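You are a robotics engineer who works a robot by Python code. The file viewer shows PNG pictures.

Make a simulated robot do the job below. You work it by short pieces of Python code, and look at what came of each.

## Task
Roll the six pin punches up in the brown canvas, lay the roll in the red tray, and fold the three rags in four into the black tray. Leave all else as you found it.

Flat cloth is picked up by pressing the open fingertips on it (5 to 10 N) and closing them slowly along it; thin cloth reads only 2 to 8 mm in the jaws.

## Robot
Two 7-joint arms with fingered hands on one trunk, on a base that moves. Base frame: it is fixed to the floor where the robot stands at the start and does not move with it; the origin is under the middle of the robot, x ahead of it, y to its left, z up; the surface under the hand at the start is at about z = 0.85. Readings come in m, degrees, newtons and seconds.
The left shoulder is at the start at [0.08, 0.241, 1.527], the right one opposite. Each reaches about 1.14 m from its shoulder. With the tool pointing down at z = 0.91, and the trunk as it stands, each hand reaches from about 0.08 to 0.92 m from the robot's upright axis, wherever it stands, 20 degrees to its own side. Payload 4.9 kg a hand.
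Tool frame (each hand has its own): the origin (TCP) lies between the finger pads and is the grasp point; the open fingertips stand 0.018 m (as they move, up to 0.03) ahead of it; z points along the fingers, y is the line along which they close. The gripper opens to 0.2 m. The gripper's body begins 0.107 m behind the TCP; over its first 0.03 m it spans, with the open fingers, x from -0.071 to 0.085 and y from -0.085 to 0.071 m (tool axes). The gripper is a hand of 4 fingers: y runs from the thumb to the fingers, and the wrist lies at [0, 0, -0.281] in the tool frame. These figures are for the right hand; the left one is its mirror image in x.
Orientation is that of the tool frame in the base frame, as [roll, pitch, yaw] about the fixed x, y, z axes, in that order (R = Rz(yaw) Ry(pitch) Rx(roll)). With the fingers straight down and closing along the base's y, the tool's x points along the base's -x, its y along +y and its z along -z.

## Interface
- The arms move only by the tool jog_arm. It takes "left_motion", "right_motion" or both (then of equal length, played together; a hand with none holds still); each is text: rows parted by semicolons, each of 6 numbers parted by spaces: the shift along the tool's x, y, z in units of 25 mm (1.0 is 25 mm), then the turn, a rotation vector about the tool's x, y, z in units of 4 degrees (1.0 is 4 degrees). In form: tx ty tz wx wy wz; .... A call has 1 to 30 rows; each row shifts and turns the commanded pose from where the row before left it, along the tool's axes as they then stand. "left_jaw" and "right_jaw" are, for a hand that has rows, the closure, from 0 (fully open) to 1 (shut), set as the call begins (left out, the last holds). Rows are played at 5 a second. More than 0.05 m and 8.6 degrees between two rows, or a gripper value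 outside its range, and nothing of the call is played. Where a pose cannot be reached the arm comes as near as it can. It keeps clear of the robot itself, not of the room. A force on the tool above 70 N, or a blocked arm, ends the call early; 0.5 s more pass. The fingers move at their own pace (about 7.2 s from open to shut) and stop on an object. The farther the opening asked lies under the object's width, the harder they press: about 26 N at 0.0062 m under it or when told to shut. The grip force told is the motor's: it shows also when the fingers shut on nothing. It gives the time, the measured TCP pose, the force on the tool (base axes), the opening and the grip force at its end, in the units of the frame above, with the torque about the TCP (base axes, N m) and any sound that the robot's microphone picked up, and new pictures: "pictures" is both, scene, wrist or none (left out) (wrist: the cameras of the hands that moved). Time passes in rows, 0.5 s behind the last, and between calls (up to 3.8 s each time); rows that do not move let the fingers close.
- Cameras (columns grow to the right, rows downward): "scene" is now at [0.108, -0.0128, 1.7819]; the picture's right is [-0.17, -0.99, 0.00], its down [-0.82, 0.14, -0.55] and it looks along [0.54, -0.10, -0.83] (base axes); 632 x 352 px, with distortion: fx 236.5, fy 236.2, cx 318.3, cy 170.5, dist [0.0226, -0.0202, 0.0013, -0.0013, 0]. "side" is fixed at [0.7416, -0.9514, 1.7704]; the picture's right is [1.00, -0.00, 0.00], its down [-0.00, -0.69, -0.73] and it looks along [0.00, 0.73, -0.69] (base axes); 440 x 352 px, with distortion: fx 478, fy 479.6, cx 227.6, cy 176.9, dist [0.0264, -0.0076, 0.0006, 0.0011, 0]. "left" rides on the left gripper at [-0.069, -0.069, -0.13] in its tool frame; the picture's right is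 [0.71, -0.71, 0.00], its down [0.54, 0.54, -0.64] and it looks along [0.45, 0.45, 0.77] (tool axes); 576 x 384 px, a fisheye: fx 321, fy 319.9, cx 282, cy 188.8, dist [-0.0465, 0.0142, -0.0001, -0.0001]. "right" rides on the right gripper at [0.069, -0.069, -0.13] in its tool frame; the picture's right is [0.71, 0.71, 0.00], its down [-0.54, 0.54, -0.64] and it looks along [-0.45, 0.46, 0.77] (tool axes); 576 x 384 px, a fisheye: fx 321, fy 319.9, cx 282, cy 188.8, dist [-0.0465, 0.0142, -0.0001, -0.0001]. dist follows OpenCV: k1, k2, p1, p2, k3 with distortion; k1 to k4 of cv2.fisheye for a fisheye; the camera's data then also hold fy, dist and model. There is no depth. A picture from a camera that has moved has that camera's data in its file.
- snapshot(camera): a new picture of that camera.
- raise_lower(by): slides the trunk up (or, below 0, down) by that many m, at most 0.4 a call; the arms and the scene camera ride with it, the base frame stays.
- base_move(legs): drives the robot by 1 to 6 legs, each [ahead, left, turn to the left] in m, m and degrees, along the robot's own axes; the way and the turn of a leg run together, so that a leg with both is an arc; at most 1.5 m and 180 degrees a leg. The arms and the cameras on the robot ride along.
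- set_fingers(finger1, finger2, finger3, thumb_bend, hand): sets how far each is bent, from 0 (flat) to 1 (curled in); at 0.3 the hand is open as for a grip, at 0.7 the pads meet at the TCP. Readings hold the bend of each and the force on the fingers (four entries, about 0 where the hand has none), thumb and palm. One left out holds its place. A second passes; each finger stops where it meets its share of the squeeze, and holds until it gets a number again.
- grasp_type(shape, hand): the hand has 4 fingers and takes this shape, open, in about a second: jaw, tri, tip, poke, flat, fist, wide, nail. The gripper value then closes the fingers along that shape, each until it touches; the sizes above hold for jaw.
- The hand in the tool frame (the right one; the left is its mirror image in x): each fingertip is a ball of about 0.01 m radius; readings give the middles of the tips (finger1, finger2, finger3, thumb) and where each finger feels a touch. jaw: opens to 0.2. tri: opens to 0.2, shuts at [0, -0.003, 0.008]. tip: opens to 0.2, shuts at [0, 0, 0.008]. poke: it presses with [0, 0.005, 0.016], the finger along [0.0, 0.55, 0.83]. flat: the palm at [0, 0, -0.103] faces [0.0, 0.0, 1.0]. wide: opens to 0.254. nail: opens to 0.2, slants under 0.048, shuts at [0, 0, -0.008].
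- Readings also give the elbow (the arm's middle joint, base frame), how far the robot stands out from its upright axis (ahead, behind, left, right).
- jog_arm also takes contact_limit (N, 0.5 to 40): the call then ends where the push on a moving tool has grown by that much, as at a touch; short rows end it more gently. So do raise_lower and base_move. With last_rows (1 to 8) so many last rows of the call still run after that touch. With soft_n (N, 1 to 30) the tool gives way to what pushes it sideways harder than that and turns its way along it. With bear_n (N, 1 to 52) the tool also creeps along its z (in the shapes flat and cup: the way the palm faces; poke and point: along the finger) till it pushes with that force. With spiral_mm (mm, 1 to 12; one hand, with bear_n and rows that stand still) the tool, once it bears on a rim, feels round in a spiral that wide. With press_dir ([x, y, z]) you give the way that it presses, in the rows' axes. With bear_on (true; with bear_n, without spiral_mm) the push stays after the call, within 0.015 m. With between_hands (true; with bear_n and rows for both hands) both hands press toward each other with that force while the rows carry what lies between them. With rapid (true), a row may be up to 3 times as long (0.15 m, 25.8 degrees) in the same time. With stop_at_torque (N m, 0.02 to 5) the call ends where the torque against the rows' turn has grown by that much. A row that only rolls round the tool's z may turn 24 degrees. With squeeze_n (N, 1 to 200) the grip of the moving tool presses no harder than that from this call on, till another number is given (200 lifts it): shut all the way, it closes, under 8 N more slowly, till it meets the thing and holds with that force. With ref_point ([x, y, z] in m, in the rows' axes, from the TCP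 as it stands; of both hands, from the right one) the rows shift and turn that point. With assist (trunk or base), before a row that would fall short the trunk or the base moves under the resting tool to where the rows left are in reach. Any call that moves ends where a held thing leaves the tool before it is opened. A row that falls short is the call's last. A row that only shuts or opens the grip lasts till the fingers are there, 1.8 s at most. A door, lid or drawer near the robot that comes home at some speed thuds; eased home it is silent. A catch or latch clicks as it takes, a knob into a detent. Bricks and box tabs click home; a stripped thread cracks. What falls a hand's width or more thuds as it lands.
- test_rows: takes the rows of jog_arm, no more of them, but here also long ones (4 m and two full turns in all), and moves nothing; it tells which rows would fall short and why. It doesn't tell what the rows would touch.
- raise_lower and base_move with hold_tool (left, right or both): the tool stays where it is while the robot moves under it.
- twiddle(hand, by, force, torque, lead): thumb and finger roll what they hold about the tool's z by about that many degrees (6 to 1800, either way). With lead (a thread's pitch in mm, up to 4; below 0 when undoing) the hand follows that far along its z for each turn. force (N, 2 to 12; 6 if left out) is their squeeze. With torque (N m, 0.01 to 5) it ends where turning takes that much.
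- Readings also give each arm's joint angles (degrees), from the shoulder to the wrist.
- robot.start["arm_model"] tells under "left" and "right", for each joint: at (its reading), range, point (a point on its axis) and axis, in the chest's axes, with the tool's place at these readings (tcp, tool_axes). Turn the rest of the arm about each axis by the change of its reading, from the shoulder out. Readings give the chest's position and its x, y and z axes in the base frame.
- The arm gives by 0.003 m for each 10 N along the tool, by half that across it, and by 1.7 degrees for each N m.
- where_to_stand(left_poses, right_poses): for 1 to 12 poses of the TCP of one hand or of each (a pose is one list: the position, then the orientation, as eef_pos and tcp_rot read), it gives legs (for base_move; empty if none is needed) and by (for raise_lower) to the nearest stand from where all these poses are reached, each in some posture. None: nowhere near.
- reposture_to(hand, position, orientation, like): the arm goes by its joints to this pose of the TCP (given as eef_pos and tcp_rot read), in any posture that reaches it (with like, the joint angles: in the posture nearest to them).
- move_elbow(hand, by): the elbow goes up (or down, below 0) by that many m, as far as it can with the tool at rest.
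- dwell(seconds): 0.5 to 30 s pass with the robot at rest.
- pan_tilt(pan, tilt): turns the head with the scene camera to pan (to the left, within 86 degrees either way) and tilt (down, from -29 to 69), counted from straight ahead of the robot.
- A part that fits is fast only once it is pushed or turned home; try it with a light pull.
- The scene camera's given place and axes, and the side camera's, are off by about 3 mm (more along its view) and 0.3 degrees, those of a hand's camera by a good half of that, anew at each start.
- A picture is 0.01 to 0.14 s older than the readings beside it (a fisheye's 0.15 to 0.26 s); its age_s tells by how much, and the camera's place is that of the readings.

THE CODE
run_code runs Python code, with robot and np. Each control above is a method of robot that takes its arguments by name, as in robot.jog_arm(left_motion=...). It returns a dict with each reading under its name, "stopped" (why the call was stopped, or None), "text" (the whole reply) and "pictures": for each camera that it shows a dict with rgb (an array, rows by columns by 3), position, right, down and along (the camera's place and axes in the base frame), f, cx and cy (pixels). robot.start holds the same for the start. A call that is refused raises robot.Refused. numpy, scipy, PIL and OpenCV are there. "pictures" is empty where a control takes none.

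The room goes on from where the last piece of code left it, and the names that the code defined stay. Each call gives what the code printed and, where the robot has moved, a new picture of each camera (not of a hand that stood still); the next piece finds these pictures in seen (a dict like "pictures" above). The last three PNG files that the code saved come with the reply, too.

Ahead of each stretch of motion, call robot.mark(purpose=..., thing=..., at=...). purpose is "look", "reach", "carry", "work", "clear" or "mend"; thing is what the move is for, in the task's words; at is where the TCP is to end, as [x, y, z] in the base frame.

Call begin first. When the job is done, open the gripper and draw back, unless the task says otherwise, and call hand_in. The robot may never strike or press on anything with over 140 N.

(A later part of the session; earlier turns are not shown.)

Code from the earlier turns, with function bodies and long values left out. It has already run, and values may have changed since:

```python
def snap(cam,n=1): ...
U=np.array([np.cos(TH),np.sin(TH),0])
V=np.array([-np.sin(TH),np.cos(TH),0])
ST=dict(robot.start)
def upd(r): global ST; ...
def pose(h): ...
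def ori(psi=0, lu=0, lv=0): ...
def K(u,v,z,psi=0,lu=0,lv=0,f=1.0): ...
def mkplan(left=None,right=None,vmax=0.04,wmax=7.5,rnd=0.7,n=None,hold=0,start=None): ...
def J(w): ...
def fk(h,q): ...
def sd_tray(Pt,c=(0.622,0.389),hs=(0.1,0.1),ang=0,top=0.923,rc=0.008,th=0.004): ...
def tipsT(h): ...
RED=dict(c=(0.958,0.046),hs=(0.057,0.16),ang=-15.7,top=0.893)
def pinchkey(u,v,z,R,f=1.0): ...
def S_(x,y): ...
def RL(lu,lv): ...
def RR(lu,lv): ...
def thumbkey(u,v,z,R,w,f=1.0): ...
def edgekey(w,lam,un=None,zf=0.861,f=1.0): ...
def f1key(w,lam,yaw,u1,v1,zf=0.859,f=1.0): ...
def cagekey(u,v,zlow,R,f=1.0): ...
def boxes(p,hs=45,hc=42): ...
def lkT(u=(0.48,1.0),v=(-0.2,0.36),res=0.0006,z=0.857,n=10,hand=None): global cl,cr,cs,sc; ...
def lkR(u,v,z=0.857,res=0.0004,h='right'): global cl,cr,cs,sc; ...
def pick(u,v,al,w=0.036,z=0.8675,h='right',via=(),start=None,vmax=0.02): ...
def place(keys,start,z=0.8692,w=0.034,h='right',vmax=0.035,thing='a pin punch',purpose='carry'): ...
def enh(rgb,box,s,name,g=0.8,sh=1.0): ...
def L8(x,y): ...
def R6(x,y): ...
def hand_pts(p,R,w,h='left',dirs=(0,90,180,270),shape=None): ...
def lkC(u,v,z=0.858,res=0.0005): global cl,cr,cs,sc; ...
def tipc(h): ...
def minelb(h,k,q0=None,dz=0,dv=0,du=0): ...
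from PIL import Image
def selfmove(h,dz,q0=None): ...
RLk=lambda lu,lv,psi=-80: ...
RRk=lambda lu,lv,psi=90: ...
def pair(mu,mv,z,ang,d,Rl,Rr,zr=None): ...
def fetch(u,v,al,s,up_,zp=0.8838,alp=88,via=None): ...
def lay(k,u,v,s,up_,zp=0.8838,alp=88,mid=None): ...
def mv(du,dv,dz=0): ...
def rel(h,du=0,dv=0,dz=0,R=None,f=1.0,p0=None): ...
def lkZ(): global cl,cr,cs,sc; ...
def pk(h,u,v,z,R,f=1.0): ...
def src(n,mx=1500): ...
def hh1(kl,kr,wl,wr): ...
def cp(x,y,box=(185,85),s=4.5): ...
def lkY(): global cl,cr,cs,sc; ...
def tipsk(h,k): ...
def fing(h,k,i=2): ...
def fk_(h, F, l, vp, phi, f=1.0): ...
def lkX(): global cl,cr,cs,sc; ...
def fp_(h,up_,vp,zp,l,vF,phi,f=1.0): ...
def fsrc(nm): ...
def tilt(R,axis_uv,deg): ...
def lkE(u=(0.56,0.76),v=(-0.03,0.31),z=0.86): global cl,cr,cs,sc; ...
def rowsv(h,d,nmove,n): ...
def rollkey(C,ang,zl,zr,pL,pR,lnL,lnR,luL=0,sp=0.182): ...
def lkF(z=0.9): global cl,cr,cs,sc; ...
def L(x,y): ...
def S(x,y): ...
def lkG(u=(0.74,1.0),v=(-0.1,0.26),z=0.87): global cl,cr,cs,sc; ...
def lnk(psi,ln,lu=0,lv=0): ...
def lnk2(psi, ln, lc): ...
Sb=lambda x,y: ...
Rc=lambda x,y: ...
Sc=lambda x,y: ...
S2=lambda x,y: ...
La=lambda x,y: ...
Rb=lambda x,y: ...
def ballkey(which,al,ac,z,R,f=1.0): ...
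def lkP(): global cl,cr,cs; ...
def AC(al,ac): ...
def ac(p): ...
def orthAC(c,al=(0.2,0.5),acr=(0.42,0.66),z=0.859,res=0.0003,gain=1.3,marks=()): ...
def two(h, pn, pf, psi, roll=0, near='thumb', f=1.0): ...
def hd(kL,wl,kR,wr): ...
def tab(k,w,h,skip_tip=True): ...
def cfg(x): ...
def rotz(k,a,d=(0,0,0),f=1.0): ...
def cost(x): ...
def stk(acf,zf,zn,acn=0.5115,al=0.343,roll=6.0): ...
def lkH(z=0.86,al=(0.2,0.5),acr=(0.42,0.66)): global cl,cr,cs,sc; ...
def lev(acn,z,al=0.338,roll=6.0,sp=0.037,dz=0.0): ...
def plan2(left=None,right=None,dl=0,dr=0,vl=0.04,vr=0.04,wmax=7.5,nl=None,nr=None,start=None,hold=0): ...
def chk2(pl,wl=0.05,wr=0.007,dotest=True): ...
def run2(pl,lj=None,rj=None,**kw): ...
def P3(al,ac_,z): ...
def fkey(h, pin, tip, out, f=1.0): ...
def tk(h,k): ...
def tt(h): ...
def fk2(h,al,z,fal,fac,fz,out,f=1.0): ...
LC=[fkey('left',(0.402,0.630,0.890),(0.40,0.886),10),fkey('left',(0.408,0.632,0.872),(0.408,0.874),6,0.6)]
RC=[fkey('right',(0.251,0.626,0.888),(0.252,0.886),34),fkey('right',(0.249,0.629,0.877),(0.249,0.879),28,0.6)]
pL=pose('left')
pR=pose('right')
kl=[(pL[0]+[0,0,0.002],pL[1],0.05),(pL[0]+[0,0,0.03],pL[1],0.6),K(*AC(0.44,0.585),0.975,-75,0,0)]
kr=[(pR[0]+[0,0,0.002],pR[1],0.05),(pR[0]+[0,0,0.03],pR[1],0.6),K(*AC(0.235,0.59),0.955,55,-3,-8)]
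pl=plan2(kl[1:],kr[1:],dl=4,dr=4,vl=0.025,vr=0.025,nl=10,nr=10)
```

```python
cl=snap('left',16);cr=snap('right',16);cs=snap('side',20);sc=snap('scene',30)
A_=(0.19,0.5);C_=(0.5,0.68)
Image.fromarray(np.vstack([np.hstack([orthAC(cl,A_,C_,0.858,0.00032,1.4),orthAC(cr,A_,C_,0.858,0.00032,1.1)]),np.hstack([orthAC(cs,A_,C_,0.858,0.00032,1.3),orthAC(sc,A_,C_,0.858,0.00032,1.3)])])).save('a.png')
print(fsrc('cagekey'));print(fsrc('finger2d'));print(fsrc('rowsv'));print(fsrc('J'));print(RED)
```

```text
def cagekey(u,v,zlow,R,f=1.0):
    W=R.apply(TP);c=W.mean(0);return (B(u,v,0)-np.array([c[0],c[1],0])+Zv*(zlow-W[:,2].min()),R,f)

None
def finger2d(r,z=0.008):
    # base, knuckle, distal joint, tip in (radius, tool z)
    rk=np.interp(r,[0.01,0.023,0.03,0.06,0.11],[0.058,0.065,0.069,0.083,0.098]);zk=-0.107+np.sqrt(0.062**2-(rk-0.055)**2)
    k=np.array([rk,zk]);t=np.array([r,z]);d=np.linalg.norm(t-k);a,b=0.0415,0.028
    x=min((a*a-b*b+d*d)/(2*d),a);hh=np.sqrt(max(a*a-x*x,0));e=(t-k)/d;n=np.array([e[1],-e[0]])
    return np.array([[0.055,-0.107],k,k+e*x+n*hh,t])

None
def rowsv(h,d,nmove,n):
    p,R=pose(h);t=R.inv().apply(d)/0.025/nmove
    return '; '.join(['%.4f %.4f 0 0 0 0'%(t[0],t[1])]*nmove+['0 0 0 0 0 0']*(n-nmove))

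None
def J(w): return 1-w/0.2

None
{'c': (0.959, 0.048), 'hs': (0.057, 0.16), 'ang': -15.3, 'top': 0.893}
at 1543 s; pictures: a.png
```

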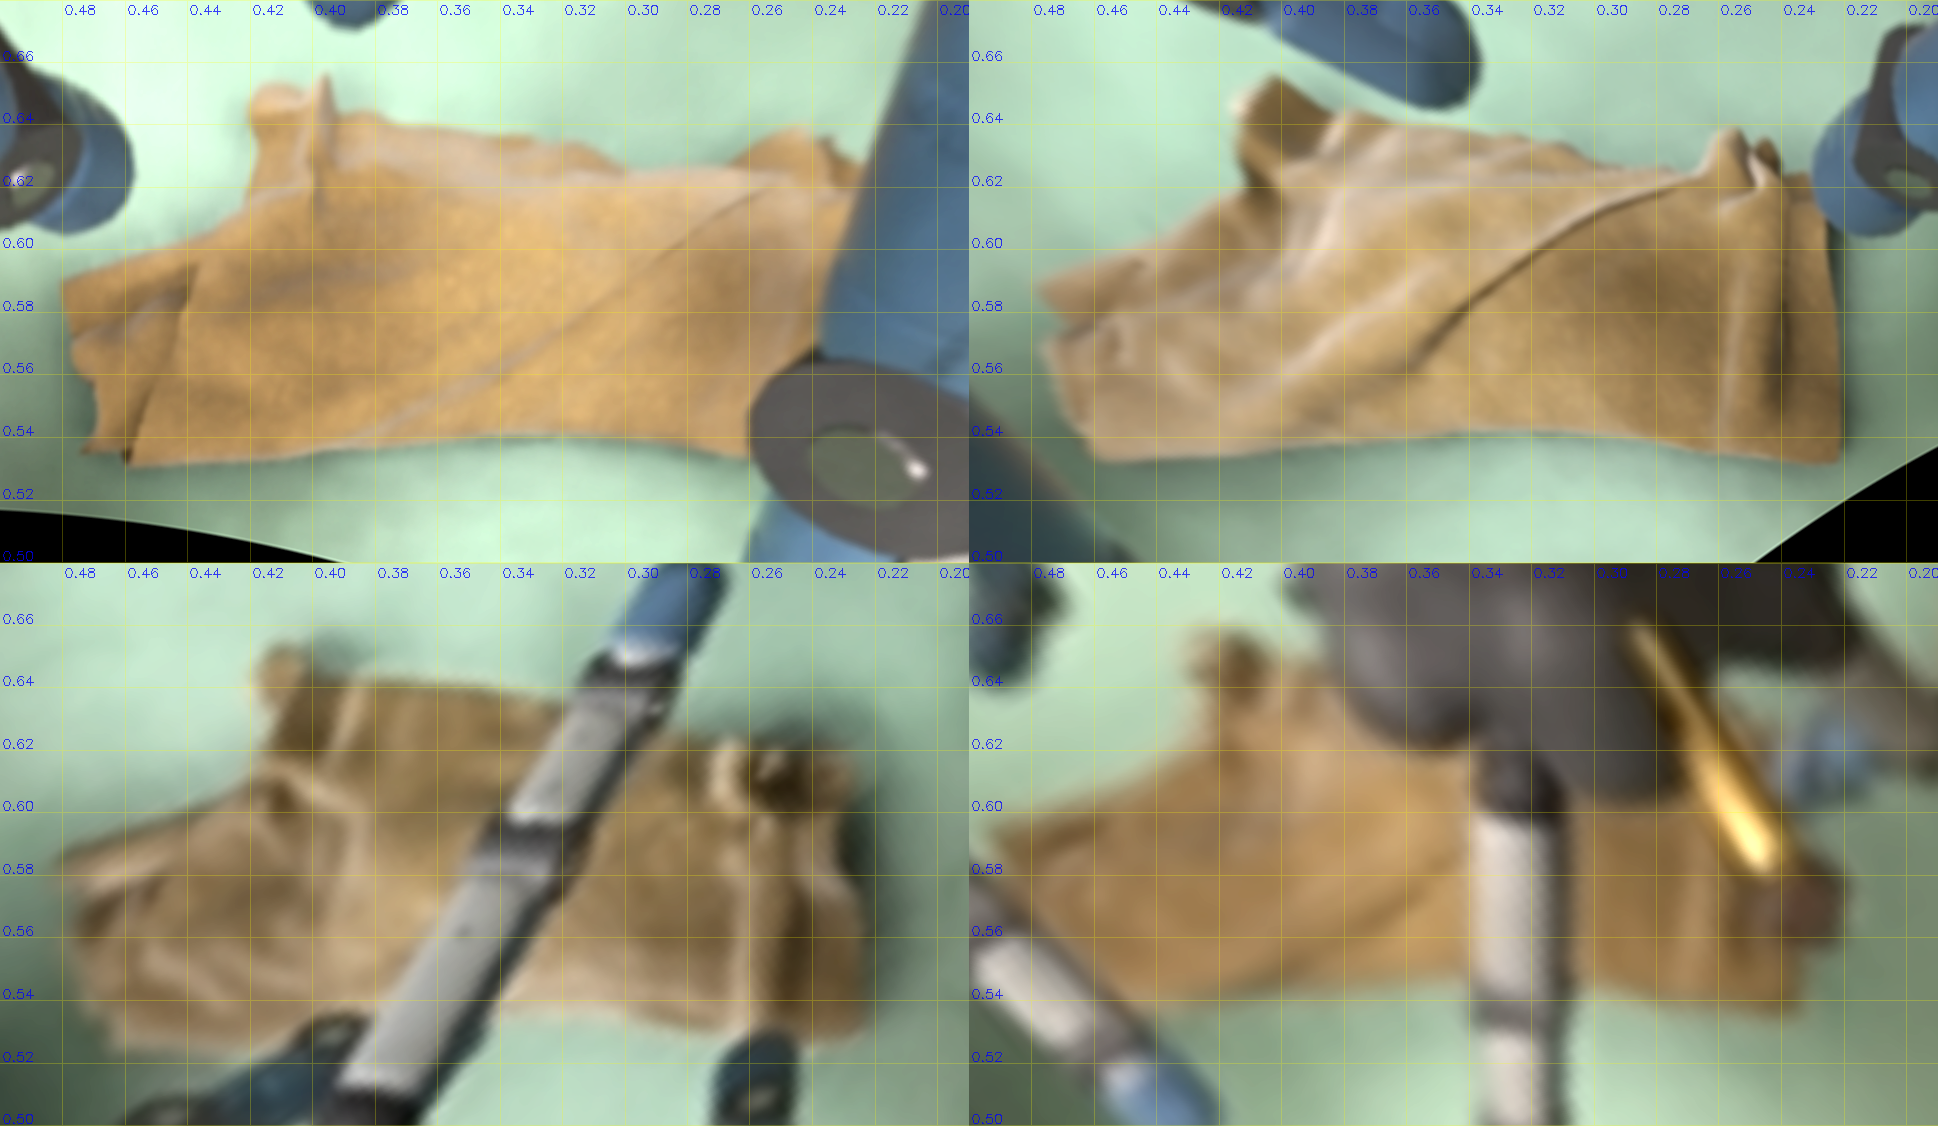

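```python
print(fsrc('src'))
import linecache
hits=[]
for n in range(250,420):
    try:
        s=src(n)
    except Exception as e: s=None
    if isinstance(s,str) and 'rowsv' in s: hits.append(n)
print(hits)
```

```text
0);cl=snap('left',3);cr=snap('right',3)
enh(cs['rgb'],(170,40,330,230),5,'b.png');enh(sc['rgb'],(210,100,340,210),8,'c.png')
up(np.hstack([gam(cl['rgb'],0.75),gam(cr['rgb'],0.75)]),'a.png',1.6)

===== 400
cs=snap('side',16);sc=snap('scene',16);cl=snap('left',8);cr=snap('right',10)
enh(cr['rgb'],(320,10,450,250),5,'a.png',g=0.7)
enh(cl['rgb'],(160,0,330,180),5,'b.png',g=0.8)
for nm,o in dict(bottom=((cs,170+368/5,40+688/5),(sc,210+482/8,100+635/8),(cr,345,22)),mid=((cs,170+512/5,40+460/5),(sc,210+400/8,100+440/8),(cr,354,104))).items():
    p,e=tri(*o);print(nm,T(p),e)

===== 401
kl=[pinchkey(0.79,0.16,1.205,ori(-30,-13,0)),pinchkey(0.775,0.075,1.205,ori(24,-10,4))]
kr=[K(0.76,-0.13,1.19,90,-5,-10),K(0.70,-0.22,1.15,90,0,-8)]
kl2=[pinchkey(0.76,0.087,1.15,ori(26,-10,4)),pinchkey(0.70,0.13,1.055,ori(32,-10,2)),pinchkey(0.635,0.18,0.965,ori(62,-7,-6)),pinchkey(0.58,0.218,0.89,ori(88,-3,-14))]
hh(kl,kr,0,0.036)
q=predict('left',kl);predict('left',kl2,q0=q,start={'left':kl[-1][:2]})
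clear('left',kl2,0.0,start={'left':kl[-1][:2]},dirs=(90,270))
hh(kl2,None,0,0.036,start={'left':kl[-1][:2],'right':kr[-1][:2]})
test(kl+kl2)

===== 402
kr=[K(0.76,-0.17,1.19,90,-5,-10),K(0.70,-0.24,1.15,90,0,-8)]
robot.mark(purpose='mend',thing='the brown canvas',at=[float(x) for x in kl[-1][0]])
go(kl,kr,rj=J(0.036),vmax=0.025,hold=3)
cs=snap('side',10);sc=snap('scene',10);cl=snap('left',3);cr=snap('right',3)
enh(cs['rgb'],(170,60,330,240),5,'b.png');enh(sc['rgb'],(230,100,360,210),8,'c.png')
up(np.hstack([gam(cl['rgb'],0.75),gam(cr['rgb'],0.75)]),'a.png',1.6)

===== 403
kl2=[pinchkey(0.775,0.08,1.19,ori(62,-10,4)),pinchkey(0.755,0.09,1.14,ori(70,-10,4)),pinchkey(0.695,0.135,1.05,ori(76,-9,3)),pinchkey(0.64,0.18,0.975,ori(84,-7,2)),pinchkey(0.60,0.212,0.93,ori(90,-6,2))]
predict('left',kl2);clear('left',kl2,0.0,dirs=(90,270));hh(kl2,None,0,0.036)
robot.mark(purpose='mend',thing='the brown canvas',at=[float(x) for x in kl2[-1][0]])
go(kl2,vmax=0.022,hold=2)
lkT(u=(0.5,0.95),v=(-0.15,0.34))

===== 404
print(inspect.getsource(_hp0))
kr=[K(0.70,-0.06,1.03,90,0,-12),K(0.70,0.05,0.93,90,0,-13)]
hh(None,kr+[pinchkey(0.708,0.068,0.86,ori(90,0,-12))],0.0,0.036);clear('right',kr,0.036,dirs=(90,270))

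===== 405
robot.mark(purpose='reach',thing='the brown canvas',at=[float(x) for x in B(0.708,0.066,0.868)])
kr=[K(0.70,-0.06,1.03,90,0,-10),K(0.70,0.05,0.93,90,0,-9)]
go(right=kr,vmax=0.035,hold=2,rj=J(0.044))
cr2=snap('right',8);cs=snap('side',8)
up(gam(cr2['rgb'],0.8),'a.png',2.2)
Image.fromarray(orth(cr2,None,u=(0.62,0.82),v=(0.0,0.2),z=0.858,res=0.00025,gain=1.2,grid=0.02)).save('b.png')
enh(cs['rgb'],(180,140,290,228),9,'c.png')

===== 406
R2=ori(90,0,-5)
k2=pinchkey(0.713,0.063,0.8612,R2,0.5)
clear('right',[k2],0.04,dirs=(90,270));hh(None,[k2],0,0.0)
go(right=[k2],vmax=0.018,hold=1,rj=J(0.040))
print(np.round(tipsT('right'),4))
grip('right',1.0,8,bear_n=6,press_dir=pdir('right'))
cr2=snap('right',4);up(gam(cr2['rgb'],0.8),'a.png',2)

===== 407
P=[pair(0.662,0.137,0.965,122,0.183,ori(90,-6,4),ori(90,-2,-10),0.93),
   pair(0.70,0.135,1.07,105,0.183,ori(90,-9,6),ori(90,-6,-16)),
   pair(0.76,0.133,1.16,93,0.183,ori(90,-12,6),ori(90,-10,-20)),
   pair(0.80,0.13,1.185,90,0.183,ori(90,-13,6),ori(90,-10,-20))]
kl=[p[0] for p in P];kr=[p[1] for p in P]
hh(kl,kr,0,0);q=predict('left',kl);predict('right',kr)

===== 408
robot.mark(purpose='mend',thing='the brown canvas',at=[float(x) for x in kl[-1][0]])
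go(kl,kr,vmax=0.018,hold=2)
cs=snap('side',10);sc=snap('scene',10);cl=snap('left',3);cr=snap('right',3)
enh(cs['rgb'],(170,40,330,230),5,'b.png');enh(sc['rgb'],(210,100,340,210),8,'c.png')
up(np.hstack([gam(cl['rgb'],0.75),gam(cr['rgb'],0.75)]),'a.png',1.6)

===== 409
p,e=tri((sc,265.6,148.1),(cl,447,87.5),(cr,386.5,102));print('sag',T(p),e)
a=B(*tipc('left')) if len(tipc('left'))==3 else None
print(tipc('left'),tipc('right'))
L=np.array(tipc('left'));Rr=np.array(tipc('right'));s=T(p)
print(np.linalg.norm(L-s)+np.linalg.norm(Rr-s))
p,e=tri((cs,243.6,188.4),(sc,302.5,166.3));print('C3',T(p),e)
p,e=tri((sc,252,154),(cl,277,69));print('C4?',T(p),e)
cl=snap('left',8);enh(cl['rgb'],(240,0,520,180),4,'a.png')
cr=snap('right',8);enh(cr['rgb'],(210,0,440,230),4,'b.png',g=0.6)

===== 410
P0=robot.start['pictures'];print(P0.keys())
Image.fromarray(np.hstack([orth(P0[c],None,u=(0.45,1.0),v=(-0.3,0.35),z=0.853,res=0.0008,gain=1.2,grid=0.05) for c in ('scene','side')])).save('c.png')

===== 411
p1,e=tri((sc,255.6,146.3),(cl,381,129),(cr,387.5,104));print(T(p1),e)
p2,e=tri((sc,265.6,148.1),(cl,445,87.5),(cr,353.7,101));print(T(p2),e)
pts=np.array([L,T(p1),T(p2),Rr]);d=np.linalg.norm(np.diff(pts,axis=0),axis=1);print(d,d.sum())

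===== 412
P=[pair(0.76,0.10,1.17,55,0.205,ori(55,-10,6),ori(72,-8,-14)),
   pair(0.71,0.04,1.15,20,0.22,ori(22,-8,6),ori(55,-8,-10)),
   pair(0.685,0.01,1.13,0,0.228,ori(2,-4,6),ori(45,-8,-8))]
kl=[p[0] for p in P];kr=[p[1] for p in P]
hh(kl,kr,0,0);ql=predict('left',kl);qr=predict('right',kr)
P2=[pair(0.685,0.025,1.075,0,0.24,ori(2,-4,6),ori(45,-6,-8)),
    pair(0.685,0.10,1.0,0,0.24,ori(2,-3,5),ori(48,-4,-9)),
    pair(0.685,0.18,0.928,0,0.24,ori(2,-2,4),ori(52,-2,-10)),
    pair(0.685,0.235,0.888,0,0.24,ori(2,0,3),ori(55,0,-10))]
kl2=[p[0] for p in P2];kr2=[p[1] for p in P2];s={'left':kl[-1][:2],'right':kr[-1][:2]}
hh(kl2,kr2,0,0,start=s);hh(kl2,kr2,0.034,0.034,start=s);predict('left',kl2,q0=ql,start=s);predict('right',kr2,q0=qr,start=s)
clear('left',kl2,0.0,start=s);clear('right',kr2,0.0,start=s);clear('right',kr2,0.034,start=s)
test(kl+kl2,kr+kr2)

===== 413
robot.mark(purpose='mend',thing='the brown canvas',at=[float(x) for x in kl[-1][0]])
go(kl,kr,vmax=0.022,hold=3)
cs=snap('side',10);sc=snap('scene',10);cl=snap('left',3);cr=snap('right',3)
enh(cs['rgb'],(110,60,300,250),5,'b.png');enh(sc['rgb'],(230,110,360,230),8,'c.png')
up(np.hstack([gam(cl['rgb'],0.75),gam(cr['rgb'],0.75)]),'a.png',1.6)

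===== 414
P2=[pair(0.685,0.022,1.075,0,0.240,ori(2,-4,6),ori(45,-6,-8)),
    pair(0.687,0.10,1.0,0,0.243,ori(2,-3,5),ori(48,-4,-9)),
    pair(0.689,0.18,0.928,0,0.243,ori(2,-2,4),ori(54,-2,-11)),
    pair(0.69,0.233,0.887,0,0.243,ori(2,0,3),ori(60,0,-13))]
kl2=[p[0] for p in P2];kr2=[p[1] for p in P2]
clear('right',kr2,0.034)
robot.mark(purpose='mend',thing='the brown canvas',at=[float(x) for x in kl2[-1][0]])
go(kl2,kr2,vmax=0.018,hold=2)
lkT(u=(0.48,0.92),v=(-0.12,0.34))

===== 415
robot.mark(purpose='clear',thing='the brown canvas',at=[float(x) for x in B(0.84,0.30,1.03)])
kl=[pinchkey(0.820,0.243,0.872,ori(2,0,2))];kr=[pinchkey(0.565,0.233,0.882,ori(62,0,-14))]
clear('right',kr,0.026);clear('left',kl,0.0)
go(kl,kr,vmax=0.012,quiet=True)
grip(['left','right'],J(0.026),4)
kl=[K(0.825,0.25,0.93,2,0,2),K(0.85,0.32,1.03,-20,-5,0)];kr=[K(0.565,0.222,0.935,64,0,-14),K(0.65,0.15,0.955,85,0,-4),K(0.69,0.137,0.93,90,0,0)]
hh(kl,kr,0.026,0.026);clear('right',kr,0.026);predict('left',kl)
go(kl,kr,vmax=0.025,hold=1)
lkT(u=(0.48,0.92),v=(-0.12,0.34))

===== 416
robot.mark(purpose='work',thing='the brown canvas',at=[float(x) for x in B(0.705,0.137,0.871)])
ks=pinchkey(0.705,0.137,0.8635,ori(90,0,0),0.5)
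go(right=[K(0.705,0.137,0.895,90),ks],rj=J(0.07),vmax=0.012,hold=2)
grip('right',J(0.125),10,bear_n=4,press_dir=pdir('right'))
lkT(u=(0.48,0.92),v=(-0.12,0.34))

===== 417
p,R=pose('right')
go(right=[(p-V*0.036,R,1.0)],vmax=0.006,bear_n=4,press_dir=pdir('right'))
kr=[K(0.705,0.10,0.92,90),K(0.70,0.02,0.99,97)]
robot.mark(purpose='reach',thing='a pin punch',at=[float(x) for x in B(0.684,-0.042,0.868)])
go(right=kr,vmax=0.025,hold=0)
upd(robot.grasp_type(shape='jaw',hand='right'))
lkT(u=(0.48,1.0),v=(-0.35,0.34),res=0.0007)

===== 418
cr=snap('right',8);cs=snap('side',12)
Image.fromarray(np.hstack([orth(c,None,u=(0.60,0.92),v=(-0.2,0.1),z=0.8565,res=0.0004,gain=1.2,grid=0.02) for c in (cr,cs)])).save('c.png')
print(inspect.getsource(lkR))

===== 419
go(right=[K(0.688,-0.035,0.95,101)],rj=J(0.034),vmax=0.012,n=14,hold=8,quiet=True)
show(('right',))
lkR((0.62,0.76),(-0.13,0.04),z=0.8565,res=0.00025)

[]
at 1543 s; pictures: none, as the robot has not moved
```

```python
import io,contextlib
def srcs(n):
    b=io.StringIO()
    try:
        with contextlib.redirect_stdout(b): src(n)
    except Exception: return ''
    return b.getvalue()
hits=[n for n in range(420,800) if 'rowsv' in srcs(n)]
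print(hits)
for n in hits[:3]:
    print(srcs(n-1)[:900]);print(srcs(n)[:1200])
```

```text
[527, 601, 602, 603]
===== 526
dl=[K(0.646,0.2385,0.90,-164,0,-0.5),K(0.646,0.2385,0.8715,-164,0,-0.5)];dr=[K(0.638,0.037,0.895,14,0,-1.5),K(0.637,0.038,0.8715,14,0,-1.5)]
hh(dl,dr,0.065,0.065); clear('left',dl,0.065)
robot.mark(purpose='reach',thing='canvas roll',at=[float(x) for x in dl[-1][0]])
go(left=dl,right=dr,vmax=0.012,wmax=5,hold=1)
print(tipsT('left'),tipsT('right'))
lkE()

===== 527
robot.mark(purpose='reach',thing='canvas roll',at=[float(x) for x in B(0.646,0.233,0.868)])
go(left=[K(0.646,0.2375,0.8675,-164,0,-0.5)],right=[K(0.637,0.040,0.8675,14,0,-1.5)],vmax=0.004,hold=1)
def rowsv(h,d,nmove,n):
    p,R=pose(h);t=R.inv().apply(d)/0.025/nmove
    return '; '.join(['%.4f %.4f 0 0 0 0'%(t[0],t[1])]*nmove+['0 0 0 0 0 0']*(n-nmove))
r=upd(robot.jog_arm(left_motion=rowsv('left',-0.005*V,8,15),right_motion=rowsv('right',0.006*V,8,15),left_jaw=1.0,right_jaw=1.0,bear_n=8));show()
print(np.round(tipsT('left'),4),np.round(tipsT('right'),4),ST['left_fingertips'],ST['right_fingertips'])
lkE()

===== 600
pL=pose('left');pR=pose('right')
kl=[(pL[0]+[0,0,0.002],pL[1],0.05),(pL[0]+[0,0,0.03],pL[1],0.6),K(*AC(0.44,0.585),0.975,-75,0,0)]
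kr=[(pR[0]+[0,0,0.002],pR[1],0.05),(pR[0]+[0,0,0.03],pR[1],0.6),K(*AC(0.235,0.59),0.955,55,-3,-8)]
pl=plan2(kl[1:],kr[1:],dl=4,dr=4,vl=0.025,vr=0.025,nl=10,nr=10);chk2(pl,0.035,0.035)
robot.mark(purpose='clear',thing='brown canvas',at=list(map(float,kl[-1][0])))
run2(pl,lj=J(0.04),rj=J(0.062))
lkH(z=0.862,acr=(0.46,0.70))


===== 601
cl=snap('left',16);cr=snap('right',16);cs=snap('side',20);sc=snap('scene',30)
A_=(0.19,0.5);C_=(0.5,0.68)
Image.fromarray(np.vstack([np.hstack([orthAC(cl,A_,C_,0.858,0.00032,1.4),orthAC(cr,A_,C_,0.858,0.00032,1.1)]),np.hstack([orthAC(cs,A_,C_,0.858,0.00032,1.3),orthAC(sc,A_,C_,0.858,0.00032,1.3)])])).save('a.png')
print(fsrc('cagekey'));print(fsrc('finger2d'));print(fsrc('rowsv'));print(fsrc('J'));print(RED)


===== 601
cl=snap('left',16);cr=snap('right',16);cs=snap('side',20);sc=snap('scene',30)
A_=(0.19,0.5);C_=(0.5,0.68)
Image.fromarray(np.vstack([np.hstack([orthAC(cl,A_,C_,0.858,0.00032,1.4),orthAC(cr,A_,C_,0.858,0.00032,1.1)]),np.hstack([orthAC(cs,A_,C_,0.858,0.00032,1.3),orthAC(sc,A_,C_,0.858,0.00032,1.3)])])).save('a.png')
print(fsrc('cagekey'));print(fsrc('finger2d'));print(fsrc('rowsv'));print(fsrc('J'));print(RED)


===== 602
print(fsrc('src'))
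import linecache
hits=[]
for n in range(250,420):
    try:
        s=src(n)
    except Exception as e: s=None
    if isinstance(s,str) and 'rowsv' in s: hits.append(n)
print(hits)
at 1543 s; pictures: none, as the robot has not moved
```

```python
ST_sh=ST['left_shape'];ST['left_shape']='jaw'
kR0=pinchkey(*AC(0.255,0.5765),0.8597,ori(-7,0,0));kR1=pinchkey(*AC(0.261,0.5745),0.8597,ori(4,0,0))
kL0=pinchkey(*AC(0.434,0.574),0.8597,ori(-67,0,0));kL1=pinchkey(*AC(0.424,0.573),0.8597,ori(-67,0,0))
print('hand-hand',hd(kL0,0.1,kR1,0.007),hd(kL1,0.015,kR1,0.007),hd(kL0,0.1,kR1,0.013))
for k,w in((kL0,0.104),):
    Pt,rad=hand_pts(k[0],k[1],w,'left');print('black',(sd_tray(Pt)-rad).min())
def hdS(kL,wl,kR):
    # right spare fingers in squeezed pose only
    A=hand_pts(kL[0],kL[1],wl,'left');Bq=hand_pts(kR[0],kR[1],0.007,'right',dirs=(90,270))
    ex=np.array([[s*x,0,z] for s in(1,-1) for x,z in((0.117,0.007),(0.113,-0.007),(0.108,-0.02),(0.102,-0.033),(0.095,-0.048),(0.075,-0.078),(0.055,-0.107))]);W=kR[0]+kR[1].apply(ex)
    E=np.c_[W@U,W@V,W[:,2]];P=np.r_[Bq[0],E];r=np.r_[Bq[1],[0.012]*len(E)]
    return (np.linalg.norm(A[0][:,None]-P[None],axis=2)-A[1][:,None]-r[None]).min()
for ps in(4,10,16):
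    kR1=pinchkey(*AC(0.261,0.5745),0.8597,ori(ps,0,0))
    print(ps,[round(hdS(rotz(kL0,0,(0,0,dz)),0.104,kR1),3) for dz in(0,0.03,0.06)],round(hdS(kL1,0.015,kR1),3))
ST['left_shape']=ST_sh
c=np.array([0.959,0.048]);ax=np.array([np.sin(np.radians(15.3)),np.cos(np.radians(15.3))]);nn=np.array([ax[1],-ax[0]])
def prs(k): 
    R=k[1];return list(map(float,k[0]))+list(map(float,R.as_euler('xyz',degrees=True)))
for z in(0.97,0.89):
    l=c+ax*0.085;r_=c-ax*0.08
    print(z,robot.where_to_stand(left_poses=[prs(pinchkey(*l,z,ori(-60,-8,5)))],right_poses=[prs(pinchkey(*r_,z,ori(14,-8,-12)))])['text'][:200])
```

```text
hand-hand -0.020423615008949358 -0.01048523844636075 -0.020423615008949358
black 0.011977794251376008
4 [np.float64(-0.008), np.float64(0.004), np.float64(0.017)] 0.005
10 [np.float64(-0.005), np.float64(0.005), np.float64(0.017)] 0.011
16 [np.float64(0.004), np.float64(0.011), np.float64(0.021)] 0.019
0.97 legs: [[0.15, 0.0, 0.0]]
by: 0.0
0.89 legs: [[0.15, 0.0, 0.0]]
by: -0.1
at 1543 s; pictures: scene, side
```

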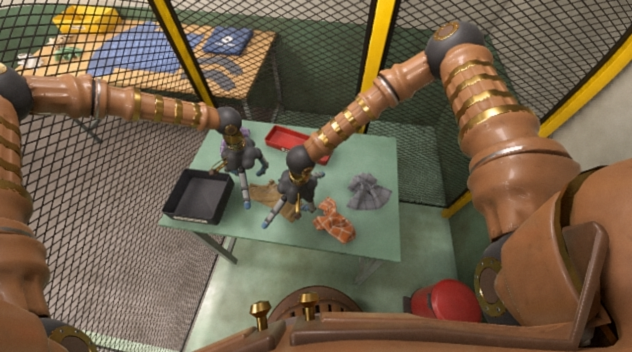

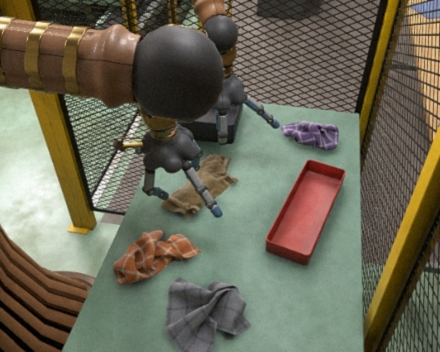

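```python
l=c+ax*0.085;r_=c-ax*0.08
for ps in(-60,30,-150):
    for lu,lv in((0,0),(-8,5),(-18,5),(-28,0)):
        o=[]
        for z in(0.97,0.89):
            r=robot.where_to_stand(left_poses=[prs(pinchkey(*l,z,ori(ps,lu,lv)))]);o.append((r.get('legs'),r.get('by')))
        print('L',ps,lu,lv,o)
for ps in(14,25,-165):
    for lu,lv in((0,0),(-8,-12),(-18,-12)):
        o=[]
        for z in(0.97,0.89):
            r=robot.where_to_stand(right_poses=[prs(pinchkey(*r_,z,ori(ps,lu,lv)))]);o.append((r.get('legs'),r.get('by')))
        print('R',ps,lu,lv,o)
print(ST['chest position'],ST.get('trunk travel'))
```

```text
L -60 0 0 [([[0.225, 0.075, 0.0]], 0.0), ([[0.15, 0.0, 0.0]], -0.2)]
L -60 -8 5 [([[0.15, 0.0, 0.0]], 0.0), ([[0.15, 0.0, 0.0]], -0.1)]
L -60 -18 5 [([[0.075, 0.0, 0.0]], -0.1), ([[0.15, 0.0, 0.0]], 0.0)]
L -60 -28 0 [([[0.075, 0.0, 0.0]], 0.0), ([[0.075, 0.0, 0.0]], -0.1)]
L 30 0 0 [([[0.225, 0.075, 0.0]], 0.0), ([[0.15, 0.0, 0.0]], -0.2)]
L 30 -8 5 [([[0.15, 0.0, 0.0]], 0.0), ([[0.15, 0.0, 0.0]], -0.1)]
L 30 -18 5 [([[0.075, 0.0, 0.0]], -0.1), ([[0.15, 0.0, 0.0]], 0.0)]
L 30 -28 0 [([[0.075, 0.0, 0.0]], 0.0), ([[0.075, 0.0, 0.0]], -0.1)]
L -150 0 0 [([[0.225, 0.075, 0.0]], 0.0), ([[0.15, 0.0, 0.0]], -0.2)]
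L -150 -8 5 [([[0.15, 0.0, 0.0]], 0.0), ([[0.15, 0.0, 0.0]], -0.1)]
L -150 -18 5 [([[0.075, 0.0, 0.0]], -0.1), ([[0.15, 0.0, 0.0]], 0.0)]
L -150 -28 0 [([[0.075, 0.0, 0.0]], 0.0), ([[0.075, 0.0, 0.0]], -0.1)]
R 14 0 0 [([[0.075, 0.0, 0.0]], 0.0), ([[0.075, 0.0, 0.0]], -0.1)]
R 14 -8 -12 [([], 0.0), ([], -0.1)]
R 14 -18 -12 [([], 0.0), ([], 0.0)]
R 25 0 0 [([[0.075, 0.0, 0.0]], 0.0), ([[0.075, 0.0, 0.0]], -0.1)]
R 25 -8 -12 [([], 0.0), ([], -0.1)]
R 25 -18 -12 [([], 0.0), ([], 0.0)]
R -165 0 0 [([[0.075, 0.0, 0.0]], 0.0), ([[0.075, 0.0, 0.0]], -0.1)]
R -165 -8 -12 [([], 0.0), ([], -0.1)]
R -165 -18 -12 [([], 0.0), ([], 0.0)]
[0.1303, -0.1797, 1.4973] None
at 1543 s; pictures: scene, side
```

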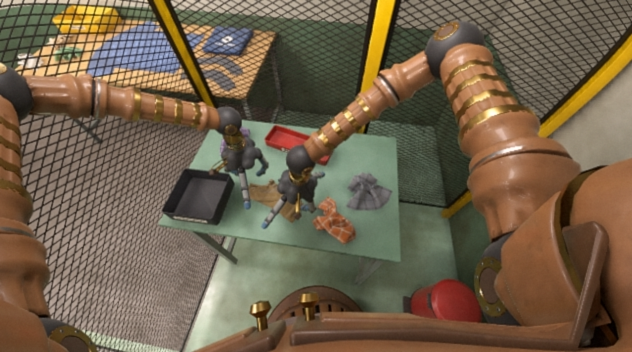

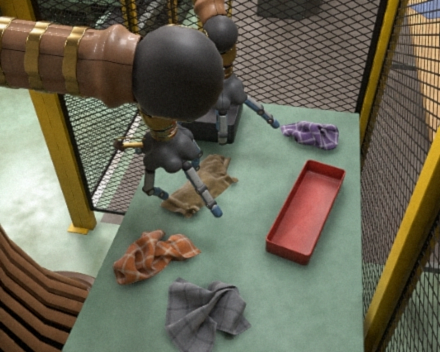

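```python
for lu,lv in((0,0),(-8,5),(-15,5)):
    ks=[pinchkey(0.85,0.16,0.98,ori(-63,lu/2,lv)),pinchkey(*l,0.98,ori(-60,lu,lv)),pinchkey(*l,0.89,ori(-60,lu,lv))]
    pl=mkplan(left=ks)['left'];print(lu,lv,robot.test_rows(left_motion='; '.join(pl[0]))['text'].split('\n')[0][:400])
a_,Q_,pts=fk('left',np.array(ST['left_joint angles'],float));print(np.round(pts,3))
```

```text
0 0 left hand would fall short: row 9, 10, 11 (row 9: the arm is stretched; short by 0.007 m and 0.0 degrees; the last pose is in reach with the trunk moved by -0.1 m; with assist the robot looks for a place from which the rows are in reach)
-8 5 every row is in reach
-15 5 every row is in reach
[[0.17  0.069 1.608]
 [0.17  0.069 1.497]
 [0.273 0.154 1.51 ]
 [0.537 0.327 1.515]
 [0.621 0.255 1.432]
 [0.723 0.059 1.259]
 [0.723 0.059 1.189]]
at 1543 s; pictures: scene, side
```

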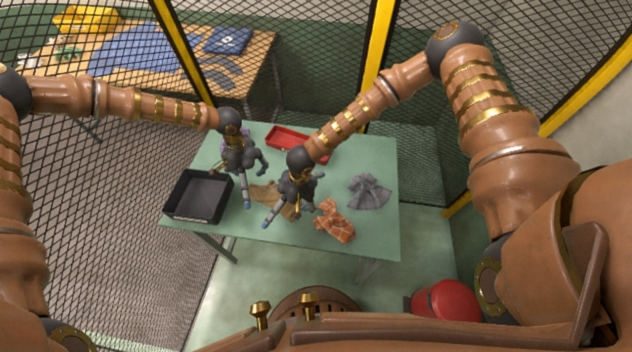

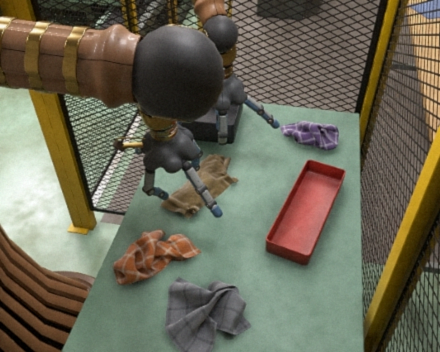

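```python
robot.mark(purpose='reach',thing='canvas roll: both ends',at=list(map(float,kR0[0])))
upd(robot.grasp_type(shape='jaw',hand='left'))
kR0=pinchkey(*AC(0.254,0.5765),0.8597,ori(-7,0,0))
kl=[K(*AC(0.452,0.578),0.985,-67,0,0)]
kr=[K(*AC(0.24,0.58),0.935,20,0,-3),(kR0[0]+[0,0,0.035],kR0[1],0.7)]
pl=plan2(kl,kr,dr=6,vl=0.02,vr=0.02,nl=8,nr=12);chk2(pl,0.17,0.063)
```

```text
hand-hand [48, 50, 53, 56, 59, 62, 64, 63, 62, 53, 39, 28, 19, 14, 14, 19, 25, 28]
left black,red,table,lf,bf [ 34.9 149.7 105.8 254.6 310.3] [0 0 0 7 0]
   elbow v 0.417 0.424 q [  33.   96. -127.  102.   88.  -52.  -17.]
right black,red,table,lf,bf [114.3 119.6  35.8 390.3 365.6] [17  0 17 17  0]
   elbow v -0.347 -0.327 q [  18.   78. -122.  105.   68.  -63.  120.]
every row is in reach
at 1544 s; pictures: scene, left, side
```

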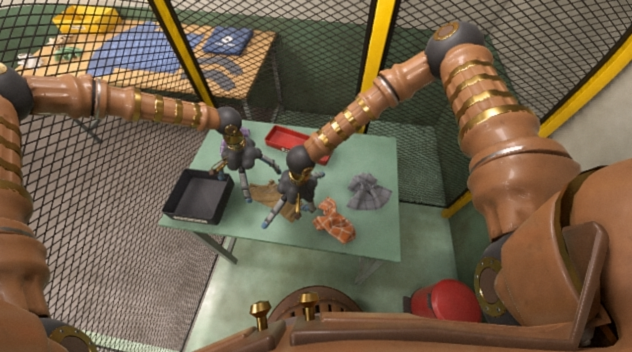

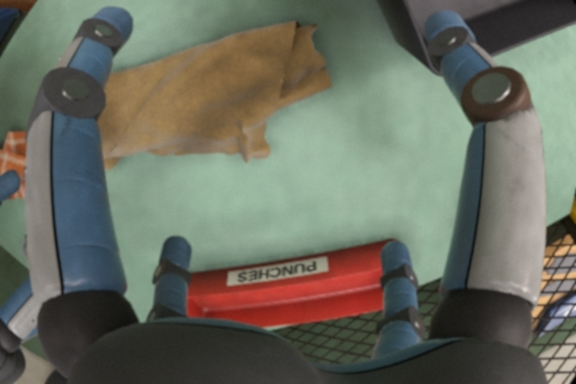

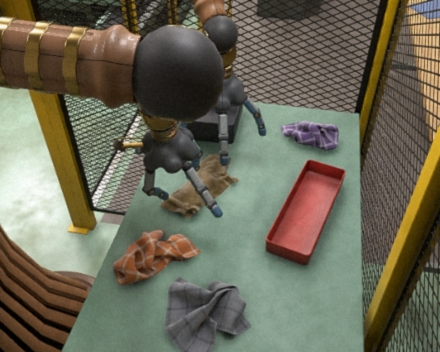

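```python
run2(pl,lj=J(0.10))
print(tt('right'))
lkH(z=0.862,al=(0.19,0.5),acr=(0.48,0.68))
Image.fromarray(np.hstack([orthAC(cr,(0.19,0.38),(0.5,0.68),z,0.00022,1.1,marks=tipsT('right')) for z in(0.856,0.875)])).save('e.png')
```

```text
t 1548.8 stopped None
left uvz [0.705  0.2013 0.9856] psi,lu,lv [-66.9   0.3  -0.2] F [-1.4, 0.2, -0.9] w 0.1 grip 0.0 ff [0.1, 0.0, 0.0, 0.0, 0.0, 0.1] 
    elbow [0.4629 0.4226 1.524 ] q [32.8, 96.9, -127.4, 103.4, 88.1, -52.4, -15.9]
right uvz [0.6296 0.0196 0.9024] psi,lu,lv [-7.1 -0.  -0.1] F [0.1, 0.4, 0.1] w 0.063 grip 0.1 ff [0.1, 0.0, 0.1, 0.0, 0.0, 0.0] 
    elbow [ 0.7378 -0.3294  1.3849] q [18.5, 78.5, -122.3, 106.1, 67.5, -63.3, 121.5]
    err left [-0.0003 -0.001   0.0006] 0.37 rows 18
    err right [-0.      0.0003 -0.0003] 0.14 rows 18
    ['stops so far: 1']
[[0.3956, 0.5396, 0.9154], [0.2651, 0.6164, 0.8943], [0.1145, 0.6132, 0.9131], [0.2437, 0.5366, 0.8951]]
at 1549 s; pictures: scene, right, left, side, a.png, b.png, e.png
```

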